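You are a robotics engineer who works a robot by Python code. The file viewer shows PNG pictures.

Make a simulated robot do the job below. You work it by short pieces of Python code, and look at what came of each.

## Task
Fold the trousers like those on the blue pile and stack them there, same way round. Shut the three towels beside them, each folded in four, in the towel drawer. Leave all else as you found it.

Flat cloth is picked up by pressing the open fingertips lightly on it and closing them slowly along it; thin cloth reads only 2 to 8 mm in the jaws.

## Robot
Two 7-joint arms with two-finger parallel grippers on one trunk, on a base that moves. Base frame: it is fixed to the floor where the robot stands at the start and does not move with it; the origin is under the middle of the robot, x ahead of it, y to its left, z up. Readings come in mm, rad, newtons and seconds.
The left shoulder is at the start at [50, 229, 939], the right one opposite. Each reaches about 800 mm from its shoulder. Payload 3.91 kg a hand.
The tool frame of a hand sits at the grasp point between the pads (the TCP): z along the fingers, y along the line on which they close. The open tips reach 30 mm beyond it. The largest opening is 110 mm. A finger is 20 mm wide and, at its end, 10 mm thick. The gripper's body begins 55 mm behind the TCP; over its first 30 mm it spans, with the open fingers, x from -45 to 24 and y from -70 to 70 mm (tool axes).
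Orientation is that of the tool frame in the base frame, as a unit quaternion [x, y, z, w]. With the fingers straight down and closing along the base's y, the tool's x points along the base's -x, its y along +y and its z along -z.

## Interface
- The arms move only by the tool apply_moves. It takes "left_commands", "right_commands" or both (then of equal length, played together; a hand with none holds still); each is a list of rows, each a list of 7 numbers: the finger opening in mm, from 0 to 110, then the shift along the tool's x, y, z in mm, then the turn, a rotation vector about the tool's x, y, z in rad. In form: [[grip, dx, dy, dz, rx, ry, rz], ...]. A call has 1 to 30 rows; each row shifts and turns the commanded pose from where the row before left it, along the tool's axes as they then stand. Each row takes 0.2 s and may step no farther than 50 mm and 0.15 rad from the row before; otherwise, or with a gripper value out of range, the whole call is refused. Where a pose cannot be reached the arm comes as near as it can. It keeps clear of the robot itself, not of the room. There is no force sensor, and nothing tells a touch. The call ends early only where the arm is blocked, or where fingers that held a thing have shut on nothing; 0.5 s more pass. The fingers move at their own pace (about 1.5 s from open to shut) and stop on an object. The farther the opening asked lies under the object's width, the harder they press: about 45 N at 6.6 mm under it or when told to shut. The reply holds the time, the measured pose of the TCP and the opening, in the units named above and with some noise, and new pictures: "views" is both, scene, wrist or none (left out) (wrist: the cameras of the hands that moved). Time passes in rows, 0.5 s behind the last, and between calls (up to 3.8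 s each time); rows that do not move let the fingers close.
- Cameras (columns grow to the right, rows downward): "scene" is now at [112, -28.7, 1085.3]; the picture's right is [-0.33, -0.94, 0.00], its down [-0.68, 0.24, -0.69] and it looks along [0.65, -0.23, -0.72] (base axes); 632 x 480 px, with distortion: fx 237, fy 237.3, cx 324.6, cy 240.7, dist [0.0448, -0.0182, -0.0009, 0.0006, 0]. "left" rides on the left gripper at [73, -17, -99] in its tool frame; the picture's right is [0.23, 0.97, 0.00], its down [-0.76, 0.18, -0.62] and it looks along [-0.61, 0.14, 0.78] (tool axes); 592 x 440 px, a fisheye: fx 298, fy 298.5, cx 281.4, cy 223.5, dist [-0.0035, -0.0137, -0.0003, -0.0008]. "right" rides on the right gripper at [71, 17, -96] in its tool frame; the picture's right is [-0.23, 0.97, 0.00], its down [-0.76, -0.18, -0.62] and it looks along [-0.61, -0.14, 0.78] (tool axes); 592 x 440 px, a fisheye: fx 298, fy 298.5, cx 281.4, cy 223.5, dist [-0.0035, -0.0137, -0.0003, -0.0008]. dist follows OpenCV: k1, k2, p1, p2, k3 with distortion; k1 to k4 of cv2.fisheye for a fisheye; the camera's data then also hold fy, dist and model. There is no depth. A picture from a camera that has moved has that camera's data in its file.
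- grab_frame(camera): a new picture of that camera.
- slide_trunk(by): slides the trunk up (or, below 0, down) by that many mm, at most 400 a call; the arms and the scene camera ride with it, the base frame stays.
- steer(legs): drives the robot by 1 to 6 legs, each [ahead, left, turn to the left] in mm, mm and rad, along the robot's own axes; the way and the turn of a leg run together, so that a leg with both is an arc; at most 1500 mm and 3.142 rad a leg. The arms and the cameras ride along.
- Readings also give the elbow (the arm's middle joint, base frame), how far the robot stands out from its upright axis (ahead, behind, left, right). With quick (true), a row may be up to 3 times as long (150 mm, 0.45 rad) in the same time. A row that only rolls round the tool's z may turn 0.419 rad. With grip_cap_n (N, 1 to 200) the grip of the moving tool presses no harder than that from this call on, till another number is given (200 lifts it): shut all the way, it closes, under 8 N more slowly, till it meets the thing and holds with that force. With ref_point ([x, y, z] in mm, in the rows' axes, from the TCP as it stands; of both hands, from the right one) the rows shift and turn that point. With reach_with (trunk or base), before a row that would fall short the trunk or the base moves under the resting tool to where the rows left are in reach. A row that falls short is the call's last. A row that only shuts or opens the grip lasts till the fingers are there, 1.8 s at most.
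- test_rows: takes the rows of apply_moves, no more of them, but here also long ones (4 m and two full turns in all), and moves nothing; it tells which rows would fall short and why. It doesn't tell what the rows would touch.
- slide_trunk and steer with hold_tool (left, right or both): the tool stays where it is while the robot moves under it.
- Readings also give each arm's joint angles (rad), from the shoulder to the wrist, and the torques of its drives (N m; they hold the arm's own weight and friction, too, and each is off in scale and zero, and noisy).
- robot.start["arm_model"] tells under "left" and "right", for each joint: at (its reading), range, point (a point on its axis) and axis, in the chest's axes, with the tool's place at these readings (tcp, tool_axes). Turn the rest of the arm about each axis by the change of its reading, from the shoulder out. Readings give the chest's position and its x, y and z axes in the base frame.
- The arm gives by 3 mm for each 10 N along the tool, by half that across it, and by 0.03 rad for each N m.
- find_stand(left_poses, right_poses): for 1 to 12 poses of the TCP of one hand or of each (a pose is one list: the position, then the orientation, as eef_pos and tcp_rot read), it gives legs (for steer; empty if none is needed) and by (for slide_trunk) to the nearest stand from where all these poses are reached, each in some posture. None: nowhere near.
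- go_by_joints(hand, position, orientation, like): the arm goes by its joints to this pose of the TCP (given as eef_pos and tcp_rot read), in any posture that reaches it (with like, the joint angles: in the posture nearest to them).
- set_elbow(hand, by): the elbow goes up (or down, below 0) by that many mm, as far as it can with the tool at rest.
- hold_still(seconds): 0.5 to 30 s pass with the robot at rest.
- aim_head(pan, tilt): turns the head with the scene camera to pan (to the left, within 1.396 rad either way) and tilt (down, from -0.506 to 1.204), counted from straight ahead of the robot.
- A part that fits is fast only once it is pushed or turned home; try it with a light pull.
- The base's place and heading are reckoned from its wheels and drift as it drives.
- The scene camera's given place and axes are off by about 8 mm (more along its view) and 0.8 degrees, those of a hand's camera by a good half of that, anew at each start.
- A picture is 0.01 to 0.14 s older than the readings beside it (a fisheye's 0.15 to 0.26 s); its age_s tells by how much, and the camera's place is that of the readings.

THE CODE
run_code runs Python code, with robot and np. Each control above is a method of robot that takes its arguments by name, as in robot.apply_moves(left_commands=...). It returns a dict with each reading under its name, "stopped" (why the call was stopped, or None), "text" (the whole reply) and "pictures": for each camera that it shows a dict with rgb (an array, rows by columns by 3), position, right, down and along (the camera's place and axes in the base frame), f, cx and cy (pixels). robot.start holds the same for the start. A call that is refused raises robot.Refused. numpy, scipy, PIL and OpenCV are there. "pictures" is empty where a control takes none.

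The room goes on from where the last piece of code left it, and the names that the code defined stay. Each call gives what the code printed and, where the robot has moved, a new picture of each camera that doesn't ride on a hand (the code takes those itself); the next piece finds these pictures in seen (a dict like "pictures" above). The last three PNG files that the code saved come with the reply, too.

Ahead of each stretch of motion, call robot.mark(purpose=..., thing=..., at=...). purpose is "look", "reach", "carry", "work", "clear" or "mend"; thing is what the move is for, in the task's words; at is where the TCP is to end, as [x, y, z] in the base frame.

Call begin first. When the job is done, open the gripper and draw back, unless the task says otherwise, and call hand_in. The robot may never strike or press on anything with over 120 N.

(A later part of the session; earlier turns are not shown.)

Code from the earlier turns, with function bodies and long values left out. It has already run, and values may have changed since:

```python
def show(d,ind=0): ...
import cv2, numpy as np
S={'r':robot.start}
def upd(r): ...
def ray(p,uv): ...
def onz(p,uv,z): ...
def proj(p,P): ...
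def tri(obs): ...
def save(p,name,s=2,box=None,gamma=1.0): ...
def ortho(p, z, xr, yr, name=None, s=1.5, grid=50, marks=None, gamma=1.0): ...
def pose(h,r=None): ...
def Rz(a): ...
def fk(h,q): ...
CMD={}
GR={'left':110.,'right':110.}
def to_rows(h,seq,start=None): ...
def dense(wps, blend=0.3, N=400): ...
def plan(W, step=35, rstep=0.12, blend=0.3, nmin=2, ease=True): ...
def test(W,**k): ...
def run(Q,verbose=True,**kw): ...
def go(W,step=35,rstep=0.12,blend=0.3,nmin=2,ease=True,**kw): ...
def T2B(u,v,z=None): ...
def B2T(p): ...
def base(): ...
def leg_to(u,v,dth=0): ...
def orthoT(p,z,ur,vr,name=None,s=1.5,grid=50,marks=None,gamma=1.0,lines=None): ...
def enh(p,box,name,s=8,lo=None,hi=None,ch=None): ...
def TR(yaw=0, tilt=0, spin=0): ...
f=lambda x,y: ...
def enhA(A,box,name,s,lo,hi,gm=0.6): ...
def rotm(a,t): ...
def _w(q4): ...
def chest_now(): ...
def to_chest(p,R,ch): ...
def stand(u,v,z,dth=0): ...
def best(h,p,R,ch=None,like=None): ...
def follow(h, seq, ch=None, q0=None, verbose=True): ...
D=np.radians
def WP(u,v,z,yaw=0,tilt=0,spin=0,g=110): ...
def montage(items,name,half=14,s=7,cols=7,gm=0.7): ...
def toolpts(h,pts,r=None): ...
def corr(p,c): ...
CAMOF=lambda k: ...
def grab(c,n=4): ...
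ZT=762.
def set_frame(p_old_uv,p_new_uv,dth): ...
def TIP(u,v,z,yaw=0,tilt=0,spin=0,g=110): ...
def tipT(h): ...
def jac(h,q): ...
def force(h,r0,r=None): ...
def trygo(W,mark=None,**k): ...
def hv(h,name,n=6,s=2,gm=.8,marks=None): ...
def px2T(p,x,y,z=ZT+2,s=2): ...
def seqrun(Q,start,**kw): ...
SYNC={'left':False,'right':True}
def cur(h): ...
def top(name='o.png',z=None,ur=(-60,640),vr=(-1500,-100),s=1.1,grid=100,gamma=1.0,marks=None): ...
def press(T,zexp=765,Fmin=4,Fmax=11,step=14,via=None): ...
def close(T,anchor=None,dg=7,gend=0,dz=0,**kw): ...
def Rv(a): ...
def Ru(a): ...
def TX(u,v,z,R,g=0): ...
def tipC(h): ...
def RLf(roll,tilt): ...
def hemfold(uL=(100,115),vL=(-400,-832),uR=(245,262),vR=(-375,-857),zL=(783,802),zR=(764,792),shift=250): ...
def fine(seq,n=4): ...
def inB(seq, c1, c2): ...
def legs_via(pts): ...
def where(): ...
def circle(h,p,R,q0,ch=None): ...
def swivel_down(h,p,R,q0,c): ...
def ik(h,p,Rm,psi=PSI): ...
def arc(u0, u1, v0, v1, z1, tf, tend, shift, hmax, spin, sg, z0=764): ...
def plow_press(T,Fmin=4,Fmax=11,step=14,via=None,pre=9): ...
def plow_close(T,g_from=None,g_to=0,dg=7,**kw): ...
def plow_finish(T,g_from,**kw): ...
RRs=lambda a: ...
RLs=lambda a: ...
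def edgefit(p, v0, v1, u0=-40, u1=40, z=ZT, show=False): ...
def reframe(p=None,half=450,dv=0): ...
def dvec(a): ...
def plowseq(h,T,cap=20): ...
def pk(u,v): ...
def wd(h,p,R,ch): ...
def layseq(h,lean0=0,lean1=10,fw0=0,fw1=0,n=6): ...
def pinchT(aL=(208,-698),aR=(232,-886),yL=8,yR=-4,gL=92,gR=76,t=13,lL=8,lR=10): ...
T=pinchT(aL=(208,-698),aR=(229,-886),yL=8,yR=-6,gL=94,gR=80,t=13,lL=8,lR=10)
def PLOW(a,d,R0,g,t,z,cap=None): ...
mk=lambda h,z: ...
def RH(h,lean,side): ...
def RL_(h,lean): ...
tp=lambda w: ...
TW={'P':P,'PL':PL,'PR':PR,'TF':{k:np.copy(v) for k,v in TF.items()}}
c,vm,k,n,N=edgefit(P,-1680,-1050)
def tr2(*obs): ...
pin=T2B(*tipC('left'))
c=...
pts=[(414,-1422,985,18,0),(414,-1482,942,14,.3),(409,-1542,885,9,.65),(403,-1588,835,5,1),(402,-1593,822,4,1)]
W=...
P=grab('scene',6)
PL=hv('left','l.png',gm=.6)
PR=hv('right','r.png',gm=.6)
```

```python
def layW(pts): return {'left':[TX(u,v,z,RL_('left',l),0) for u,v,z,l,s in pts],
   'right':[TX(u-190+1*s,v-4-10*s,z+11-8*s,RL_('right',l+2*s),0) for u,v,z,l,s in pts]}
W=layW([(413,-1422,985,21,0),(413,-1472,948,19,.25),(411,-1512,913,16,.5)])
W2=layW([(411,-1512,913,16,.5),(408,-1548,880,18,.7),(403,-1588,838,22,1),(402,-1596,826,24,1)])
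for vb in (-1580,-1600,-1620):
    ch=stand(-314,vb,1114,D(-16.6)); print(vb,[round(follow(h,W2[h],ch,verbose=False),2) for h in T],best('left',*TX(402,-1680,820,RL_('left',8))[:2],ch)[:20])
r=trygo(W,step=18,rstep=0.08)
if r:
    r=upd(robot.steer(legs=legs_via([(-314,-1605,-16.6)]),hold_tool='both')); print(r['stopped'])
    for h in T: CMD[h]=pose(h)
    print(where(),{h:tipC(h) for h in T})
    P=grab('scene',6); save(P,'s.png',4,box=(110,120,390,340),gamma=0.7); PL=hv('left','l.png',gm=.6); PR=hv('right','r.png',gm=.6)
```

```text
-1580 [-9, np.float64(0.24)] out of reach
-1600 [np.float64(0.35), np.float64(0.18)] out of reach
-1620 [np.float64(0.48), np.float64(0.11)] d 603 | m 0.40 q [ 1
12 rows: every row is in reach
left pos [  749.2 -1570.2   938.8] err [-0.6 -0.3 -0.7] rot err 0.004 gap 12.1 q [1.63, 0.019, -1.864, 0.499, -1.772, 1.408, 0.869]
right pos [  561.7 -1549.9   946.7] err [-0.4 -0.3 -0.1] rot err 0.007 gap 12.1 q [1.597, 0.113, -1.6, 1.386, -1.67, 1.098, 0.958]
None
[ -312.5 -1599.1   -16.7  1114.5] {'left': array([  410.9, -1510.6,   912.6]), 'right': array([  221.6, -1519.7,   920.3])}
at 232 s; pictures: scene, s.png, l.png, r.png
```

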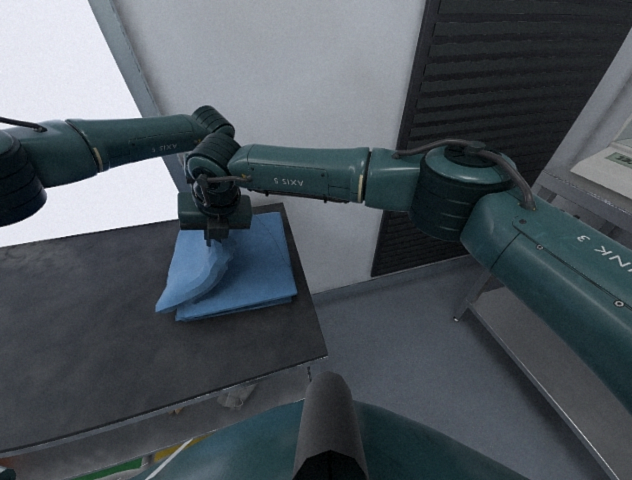

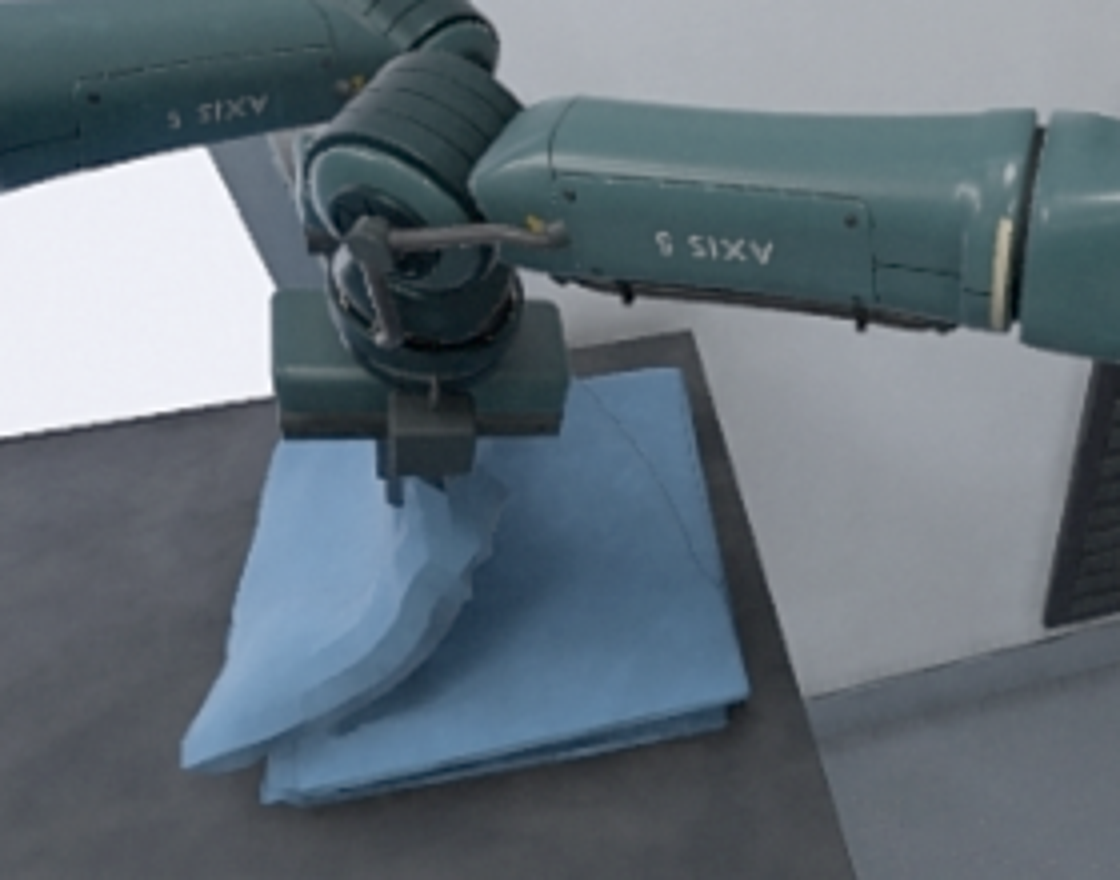

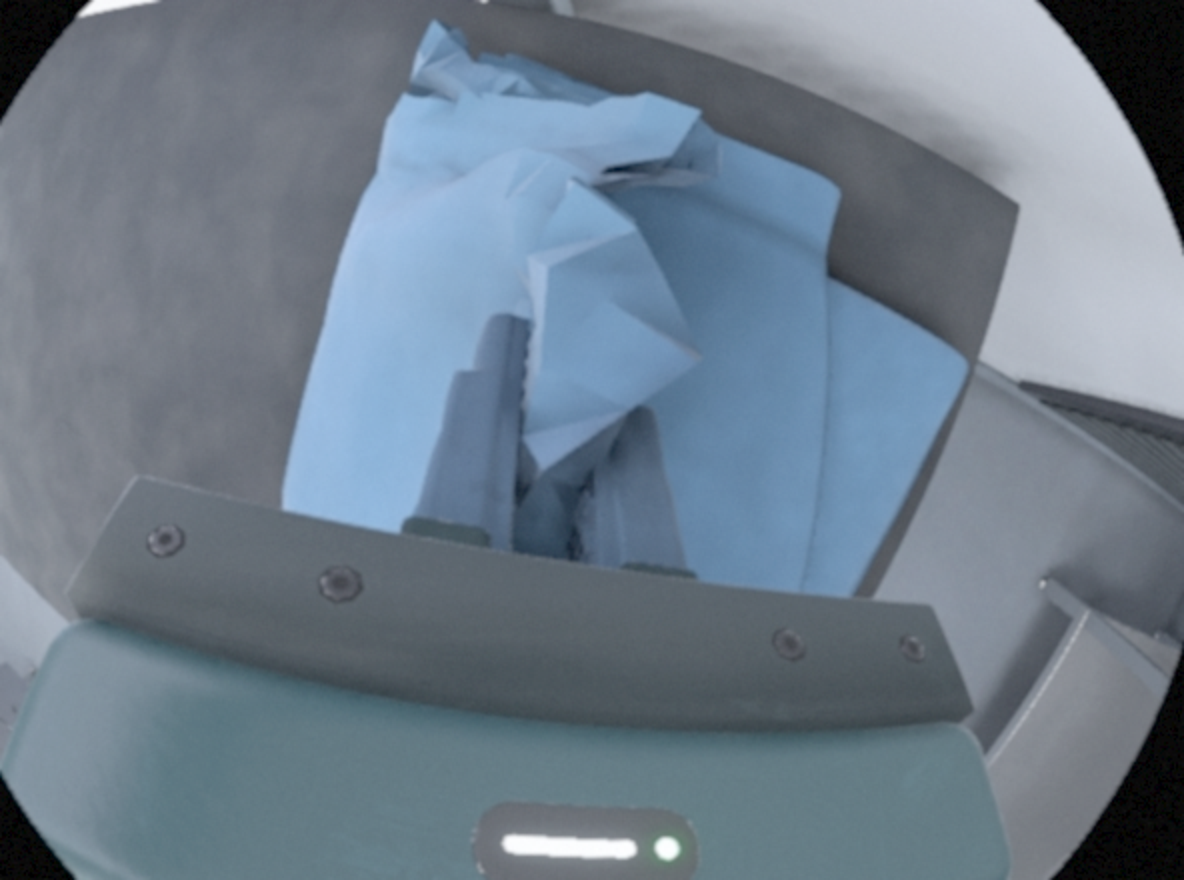

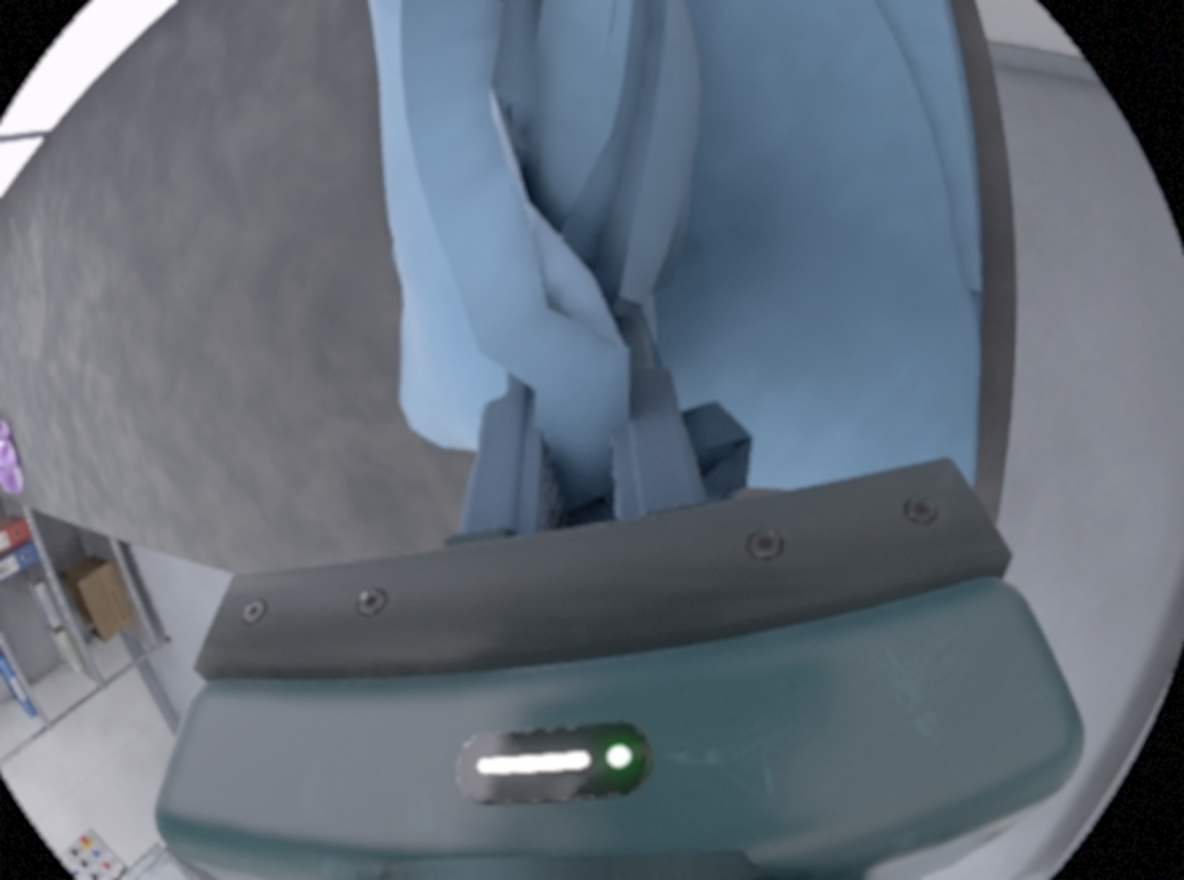

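```python
print('fold-end corner',px2T(P,110+183/4+.5,120+768/4+.5,805,1),'pile corner',px2T(P,110+748/4+.5,120+697/4+.5,798,1),'waist corner',px2T(PL,436,22,812),px2T(PL,285,505,808),'pile',px2T(PL,840,190,798),px2T(PL,970,360,798))
W=layW([(408,-1548,882,18,.7),(403,-1590,840,21,1)])
r=trygo(W,step=18,rstep=0.08)
P=grab('scene',6); save(P,'s.png',4,box=(110,120,390,340),gamma=0.7); PL=hv('left','l.png',gm=.6); PR=hv('right','r.png',gm=.6)
```

```text
fold-end corner [  169.8 -1372.7   805. ] pile corner [  131.1 -1667.2   798. ] waist corner [  538.6 -1389.5   812. ] [  286.  -1385.7   808. ] pile [  519.8 -1589.4   798. ] [  474.4 -1678.2   798. ]
8 rows: every row is in reach
left pos [  728.9 -1647.2   866.2] err [-0.6  0.9  0.4] rot err 0.005 gap 12.1 q [1.534, 0.11, -1.925, 0.642, -1.855, 1.363, 1.002]
right pos [  541.5 -1632.4   869.6] err [-0.1  1.   0.8] rot err 0.006 gap 12.5 q [1.442, 0.075, -1.662, 1.356, -1.763, 0.92, 0.962]
at 234 s; pictures: scene, s.png, l.png, r.png
```

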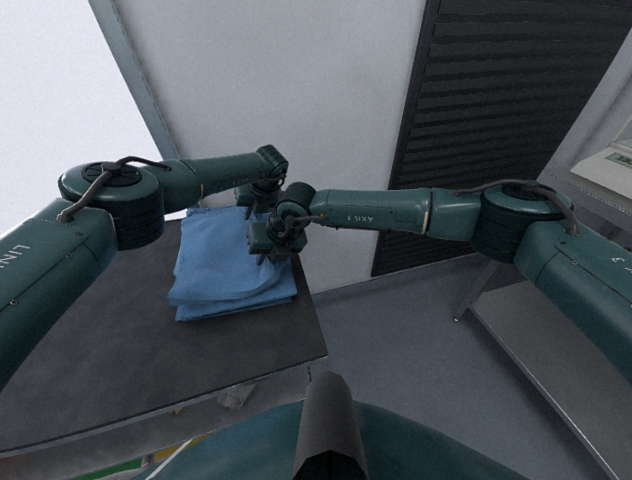

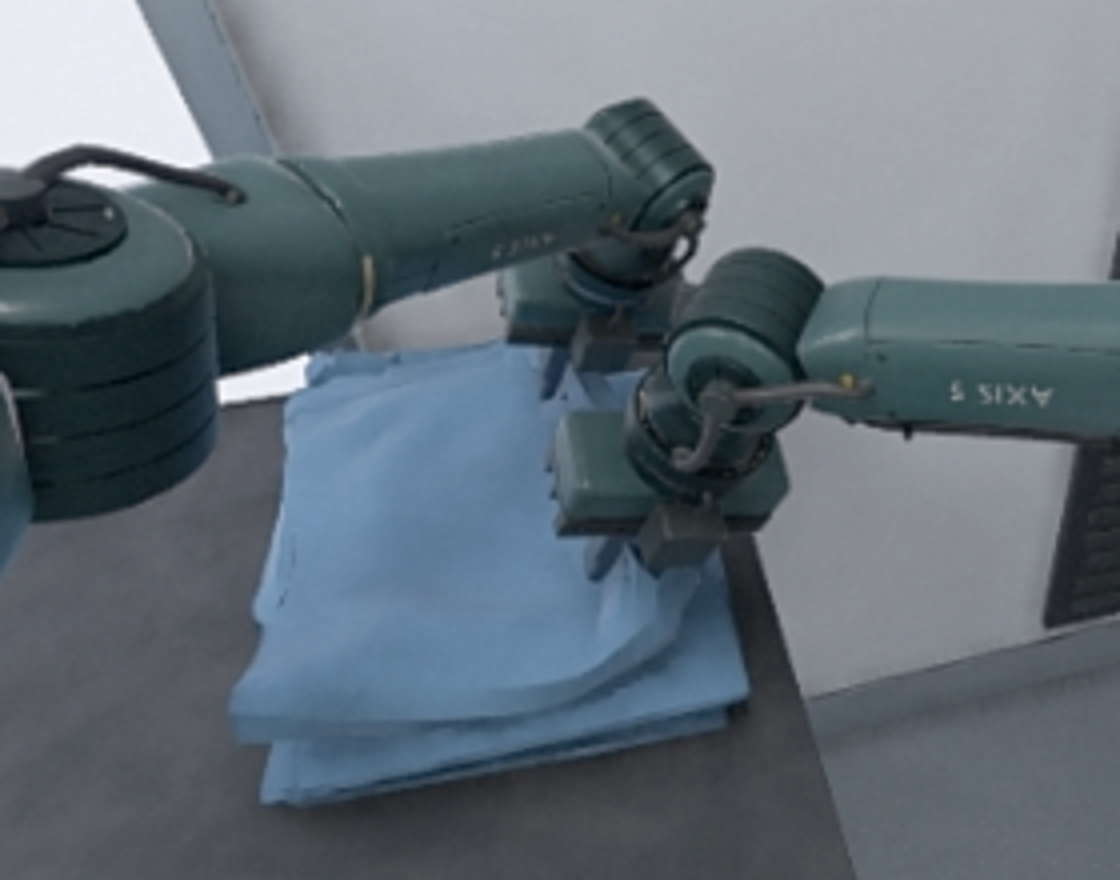

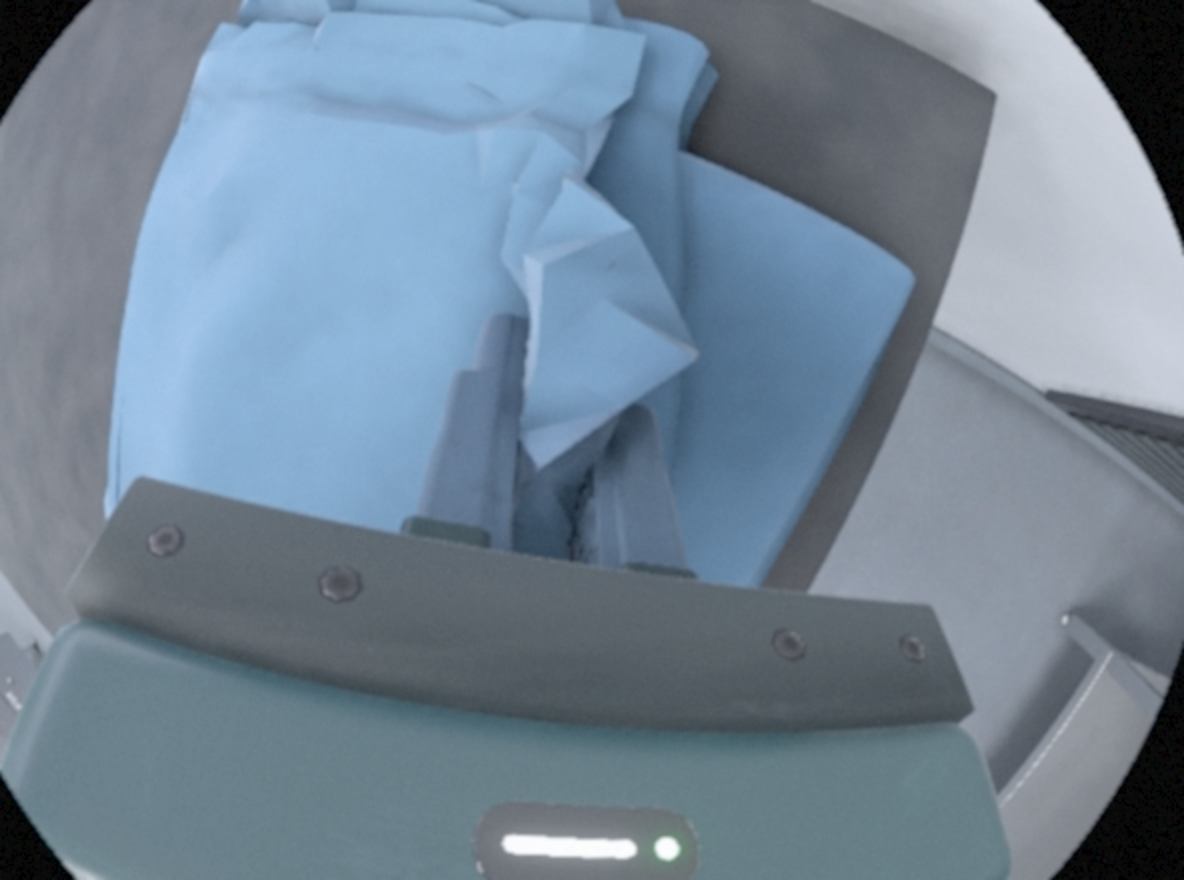

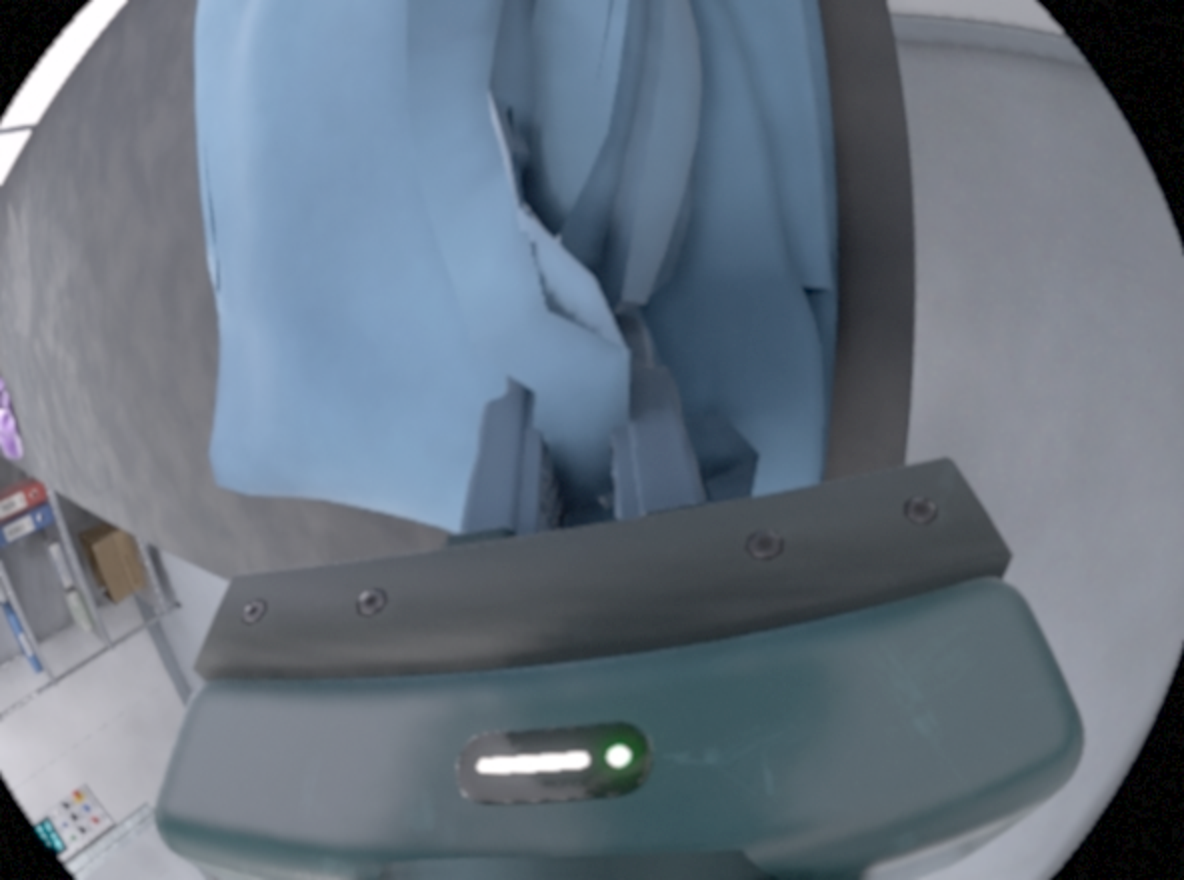

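```python
sp=lambda x,y,z:px2T(P,110+x/4+.5,120+y/4+.5,z,1)
print('fold corner',sp(235,740,802),sp(232,705,818),'fold mid',sp(400,738,802),'crotch',sp(255,612,810),'left edge',sp(285,410,815),'waist',sp(310,358,820))
print('right cam',px2T(PR,215,478,812),px2T(PR,212,275,810),px2T(PR,400,515,815))
print('left cam',px2T(PL,218,25,822),px2T(PL,645,35,830),px2T(PL,615,10,815),px2T(PL,110,400,812))
orthoT(P,810,(60,600),(-1760,-1280),'o.png',s=2,grid=50,gamma=0.7)
```

```text
fold corner [  182.8 -1393.9   802. ] [  193.9 -1397.1   818. ] fold mid [  157.8 -1479.1   802. ] crotch [  269.8 -1393.8   810. ] left edge [  471.  -1386.4   815. ] waist [  529.9 -1398.8   820. ]
right cam [  141.5 -1339.1   812. ] [  259.3 -1380.3   810. ] [  142.4 -1500.1   815. ]
left cam [  487.7 -1395.2   822. ] [  499.4 -1577.4   830. ] [  513.6 -1561.    815. ] [  309.6 -1383.3   812. ]
at 234 s; pictures: o.png
```

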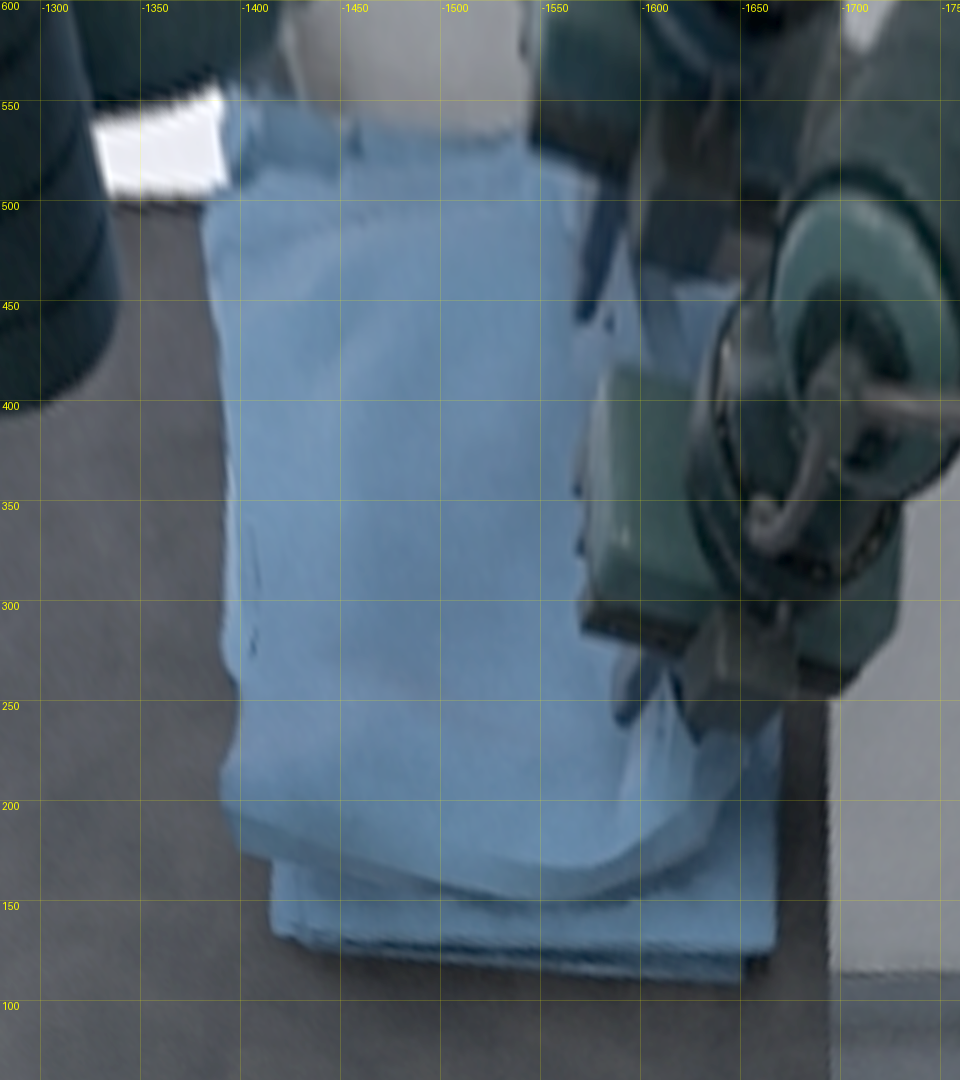

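```python
def INN(h,u,v,z,lean,g):
    # inner (left) finger's tip centre at u,v,z
    R=RL_(h,lean); sy=np.sign(R.apply([0,1,0])@np.r_[T2B(0,1)-T2B(0,0),0])
    return (T2B(u,v,z)-R.apply([0,sy*max(g,12)/2,30.]),R,g)
W={'left':[TX(398,-1603,833,RL_('left',19),0),TX(396,-1607,824,RL_('left',17),0)],'right':[TX(208,-1617,836,RL_('right',22),0),TX(206,-1621,827,RL_('right',20),0)]}
r0=S['r']
r=trygo(W,step=10,rstep=0.05)
if r:
    print({h:force(h,r0) for h in T})
    robot.mark(purpose='clear',thing='folded trousers',at=[float(x) for x in T2B(396,-1650,860)])
    W={'left':[INN('left',396,-1602,825,12,45),INN('left',396,-1603,825,2,95)],'right':[INN('right',206,-1616,828,14,45),INN('right',206,-1617,828,3,85)]}
    r=trygo(W,step=9,rstep=0.05)
    P=grab('scene',6); save(P,'s.png',4,box=(110,120,390,340),gamma=0.7); PL=hv('left','l.png',gm=.6); PR=hv('right','r.png',gm=.6)
```

```text
4 rows: every row is in reach
left pos [  720.5 -1660.3   854.2] err [0.5 1.5 3.8] rot err 0.015 gap 12.1 q [1.518, 0.119, -1.909, 0.682, -1.855, 1.316, 1.026]
right pos [  531.4 -1645.7   856.8] err [0.4 1.7 3.5] rot err 0.016 gap 12.5 q [1.436, 0.11, -1.691, 1.407, -1.817, 0.922, 1.021]
{'left': array([-0.4,  4.1,  7. ]), 'right': array([1.9, 3.8, 4.8])}
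7 rows: every row is in reach
left pos [  714.5 -1696.2   852.3] err [-0.   0.9  1.2] rot err 0.004 gap 95.2 q [1.508, 0.199, -1.81, 0.792, -1.803, 1.14, 1.0]
right pos [  526.3 -1675.7   855. ] err [-0.2  1.1  1.1] rot err 0.010 gap 85.4 q [1.529, 0.038, -1.784, 1.393, -1.894, 1.136, 1.161]
at 237 s; pictures: scene, s.png, l.png, r.png
```

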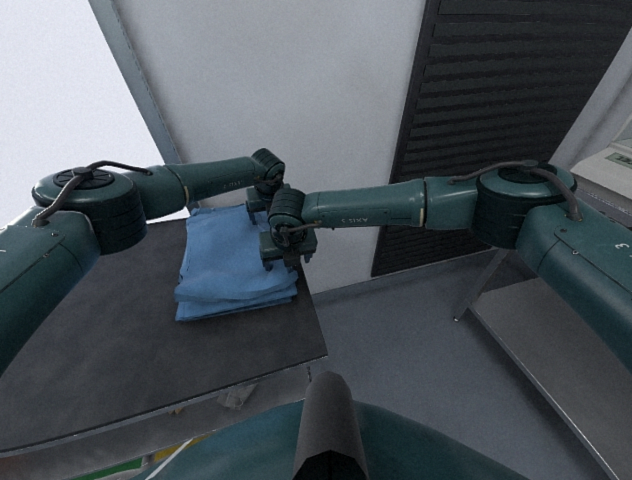

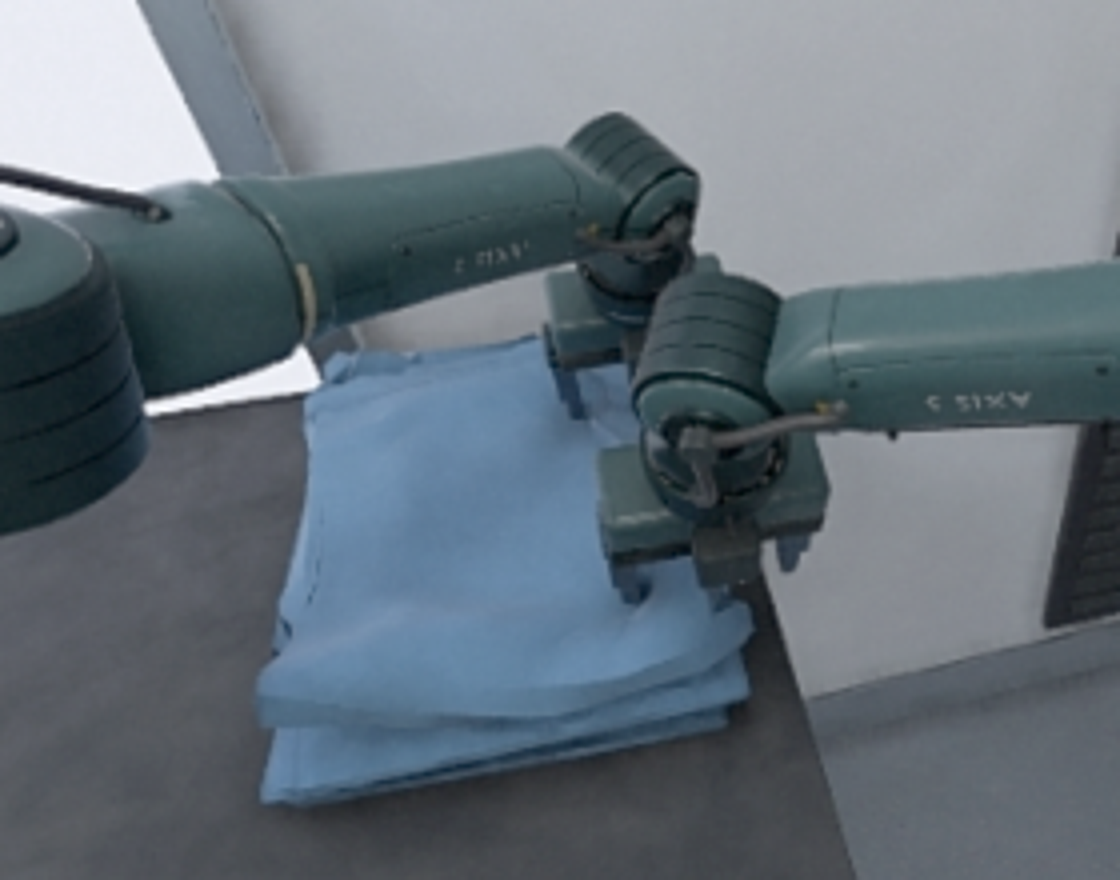

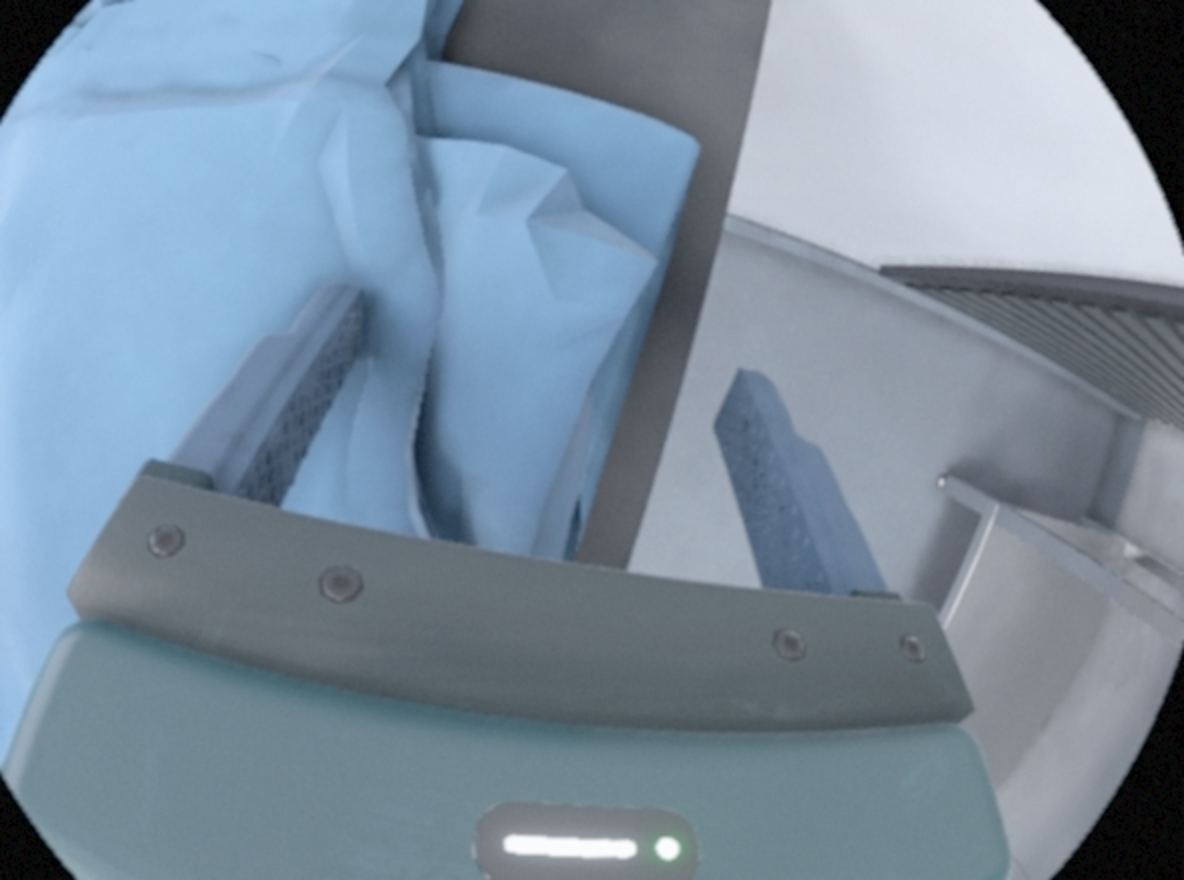

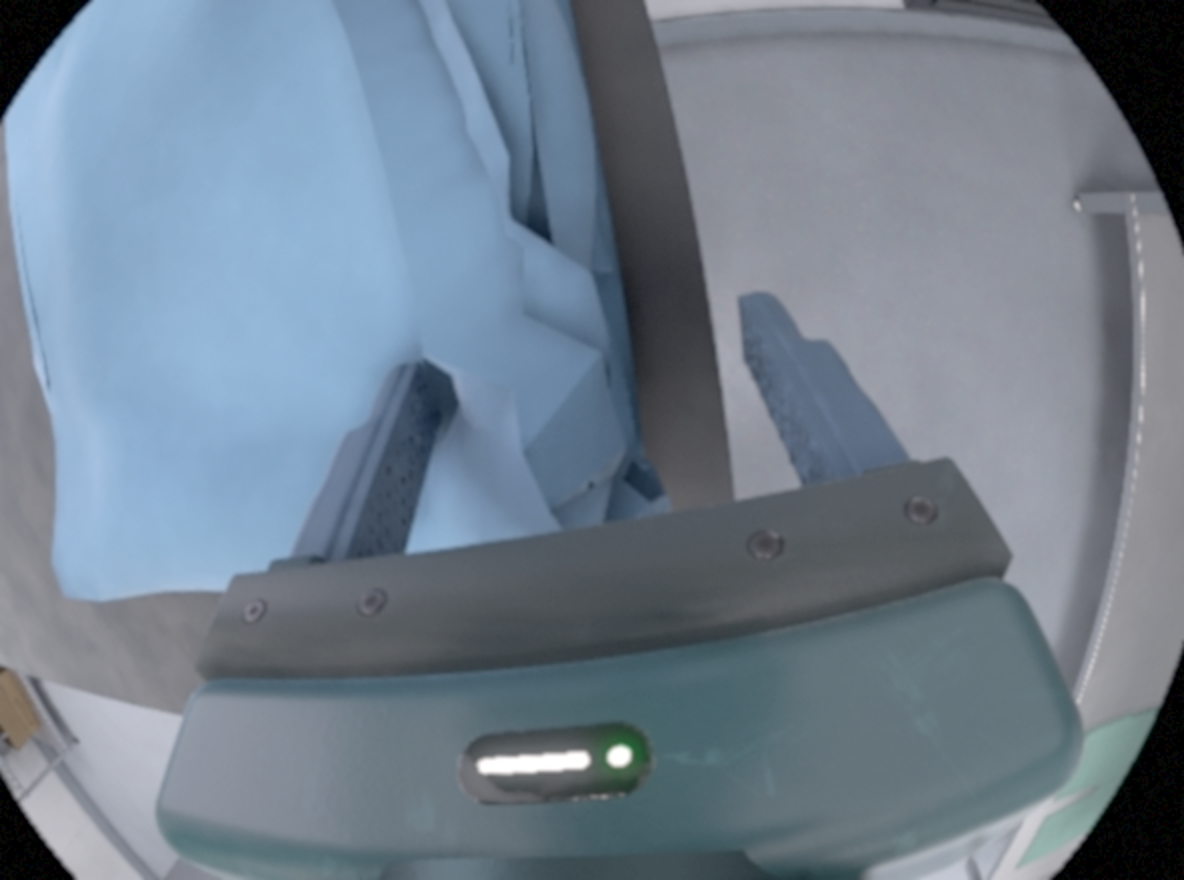

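```python
def up(h,dz,g=None,du=0,dv=0):
    p,R=cur(h); return (p+np.r_[T2B(du,dv)-T2B(0,0),dz],R,GR[h] if g is None else g)
for h in T: SYNC[h]=True
W={'left':[up('left',45),TIP(300,-1450,960,-16,15,180,70)],'right':[up('right',45),TIP(130,-1790,950,-16,15,-180,70)]}
robot.mark(purpose='clear',thing='folded trousers',at=[float(x) for x in W['left'][-1][0]])
r=trygo(W,step=30)
P=grab('scene',8); save(P,'s.png',5,box=(130,160,360,340),gamma=0.7); orthoT(P,820,(60,600),(-1760,-1280),'o.png',s=2,grid=50,gamma=0.7); PL=hv('left','l.png',gm=.6); PR=grab('right',6)
```

```text
11 rows: every row is in reach
left pos [  663.7 -1486.2   989.4] err [-0.3 -0.6 -2.2] rot err 0.004 gap 71.4 q [1.817, 0.972, -1.731, 1.58, -1.581, 1.396, 0.623]
right pos [  442.7 -1794.4   981.8] err [-0.   0.2  0.2] rot err 0.010 gap 69.8 q [1.789, 0.419, -1.672, 1.751, -1.634, 1.466, 1.326]
at 240 s; pictures: scene, s.png, o.png, l.png
```

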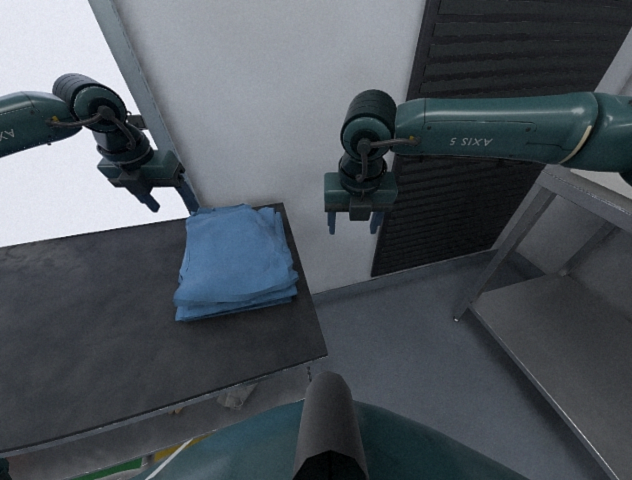

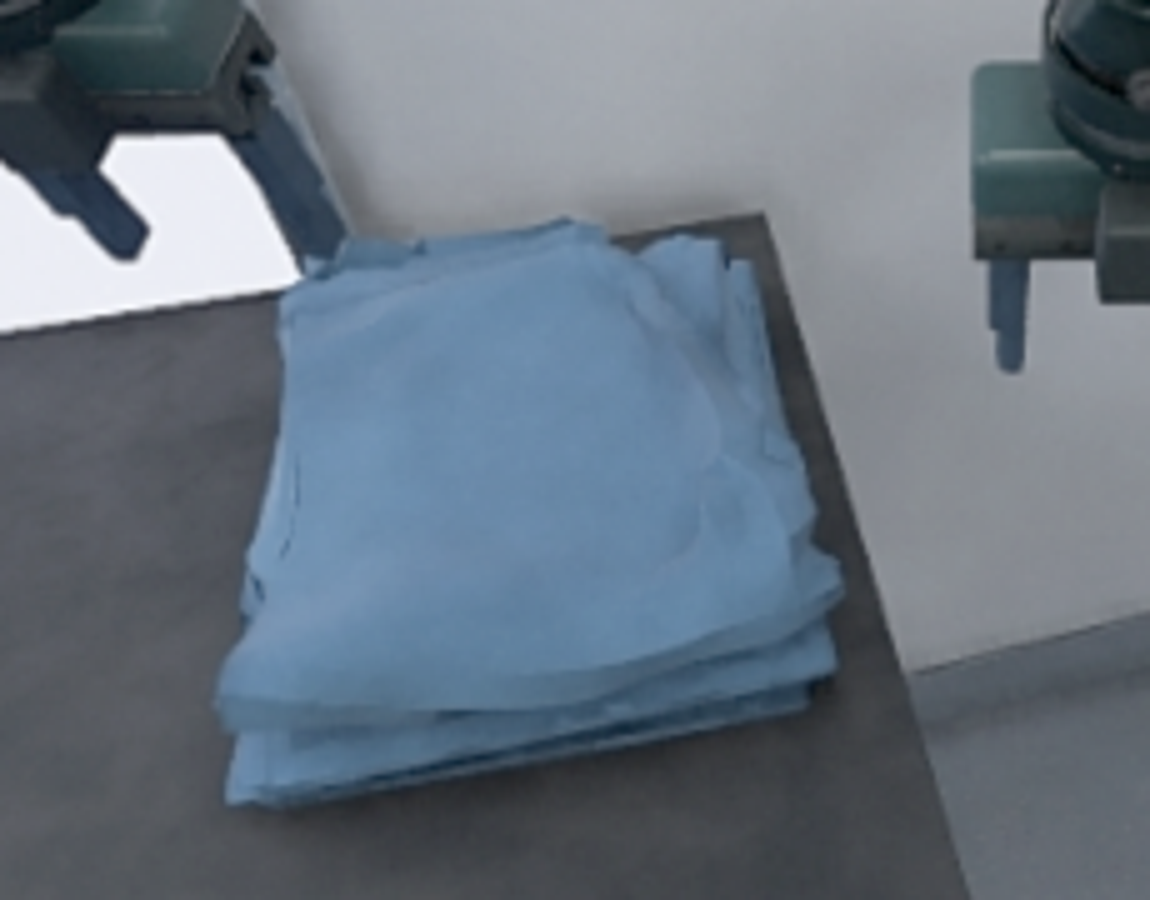

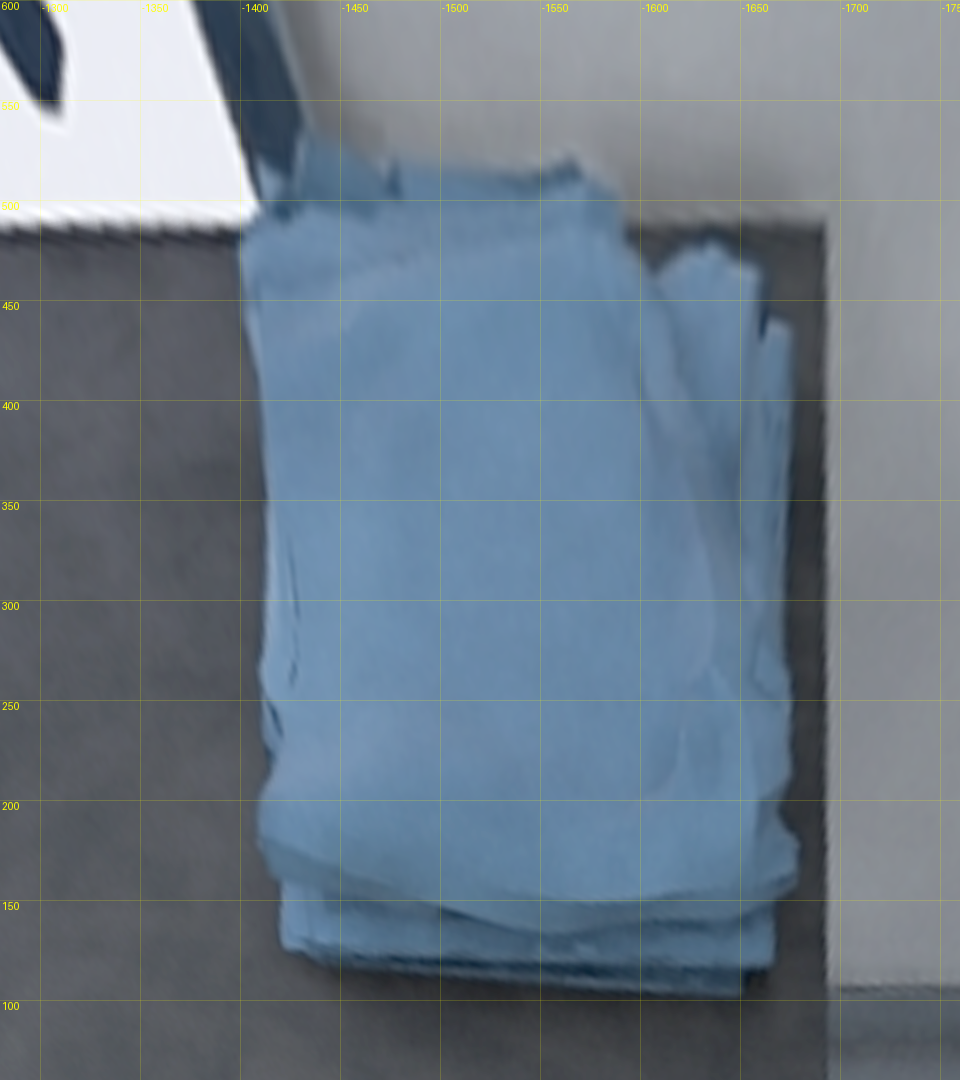

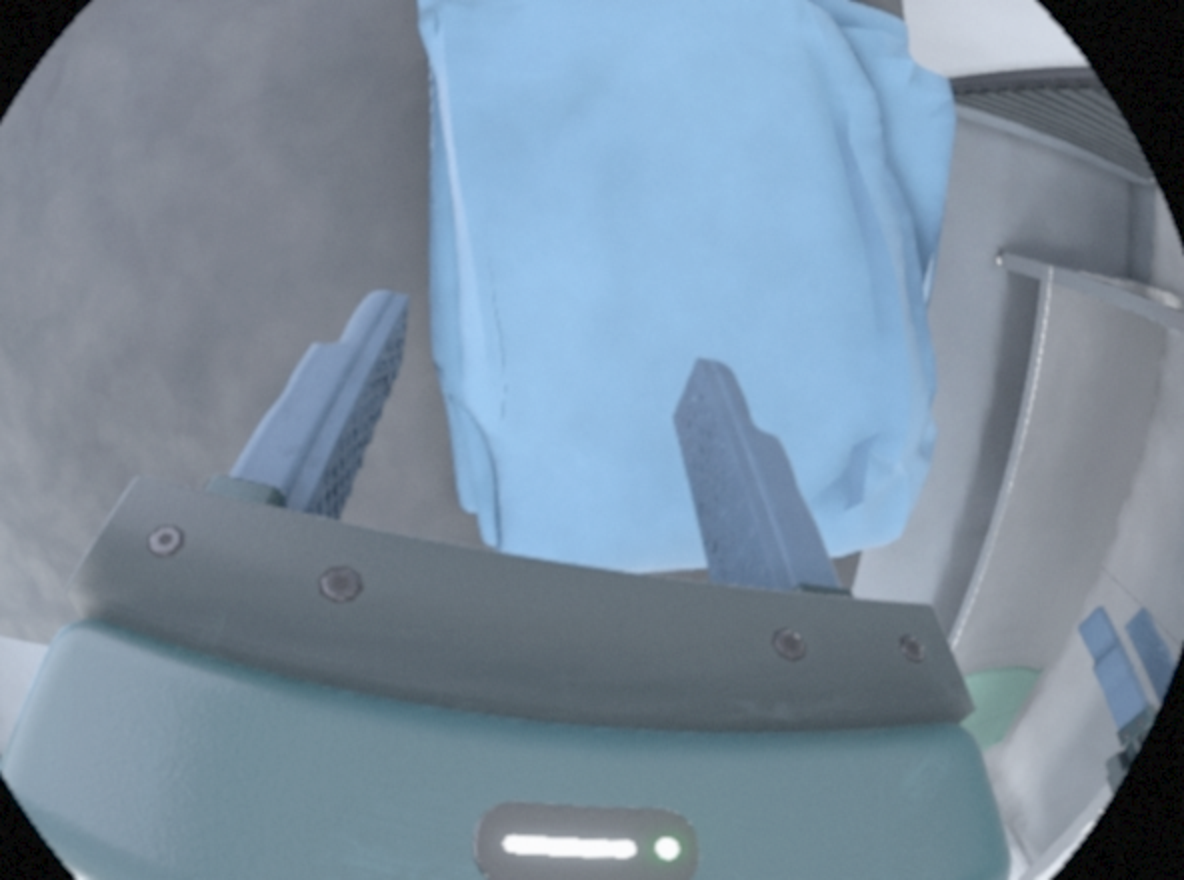

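```python
save(TW['PL'],'a.png',7,box=(70,90,200,240),gamma=0.9)
save(TW['PR'],'b.png',8,box=(125,50,245,185),gamma=0.9)
save(TW['P'],'c.png',7,box=(0,175,175,350),gamma=0.8)
```

```text
at 240 s; pictures: a.png, b.png, c.png
```

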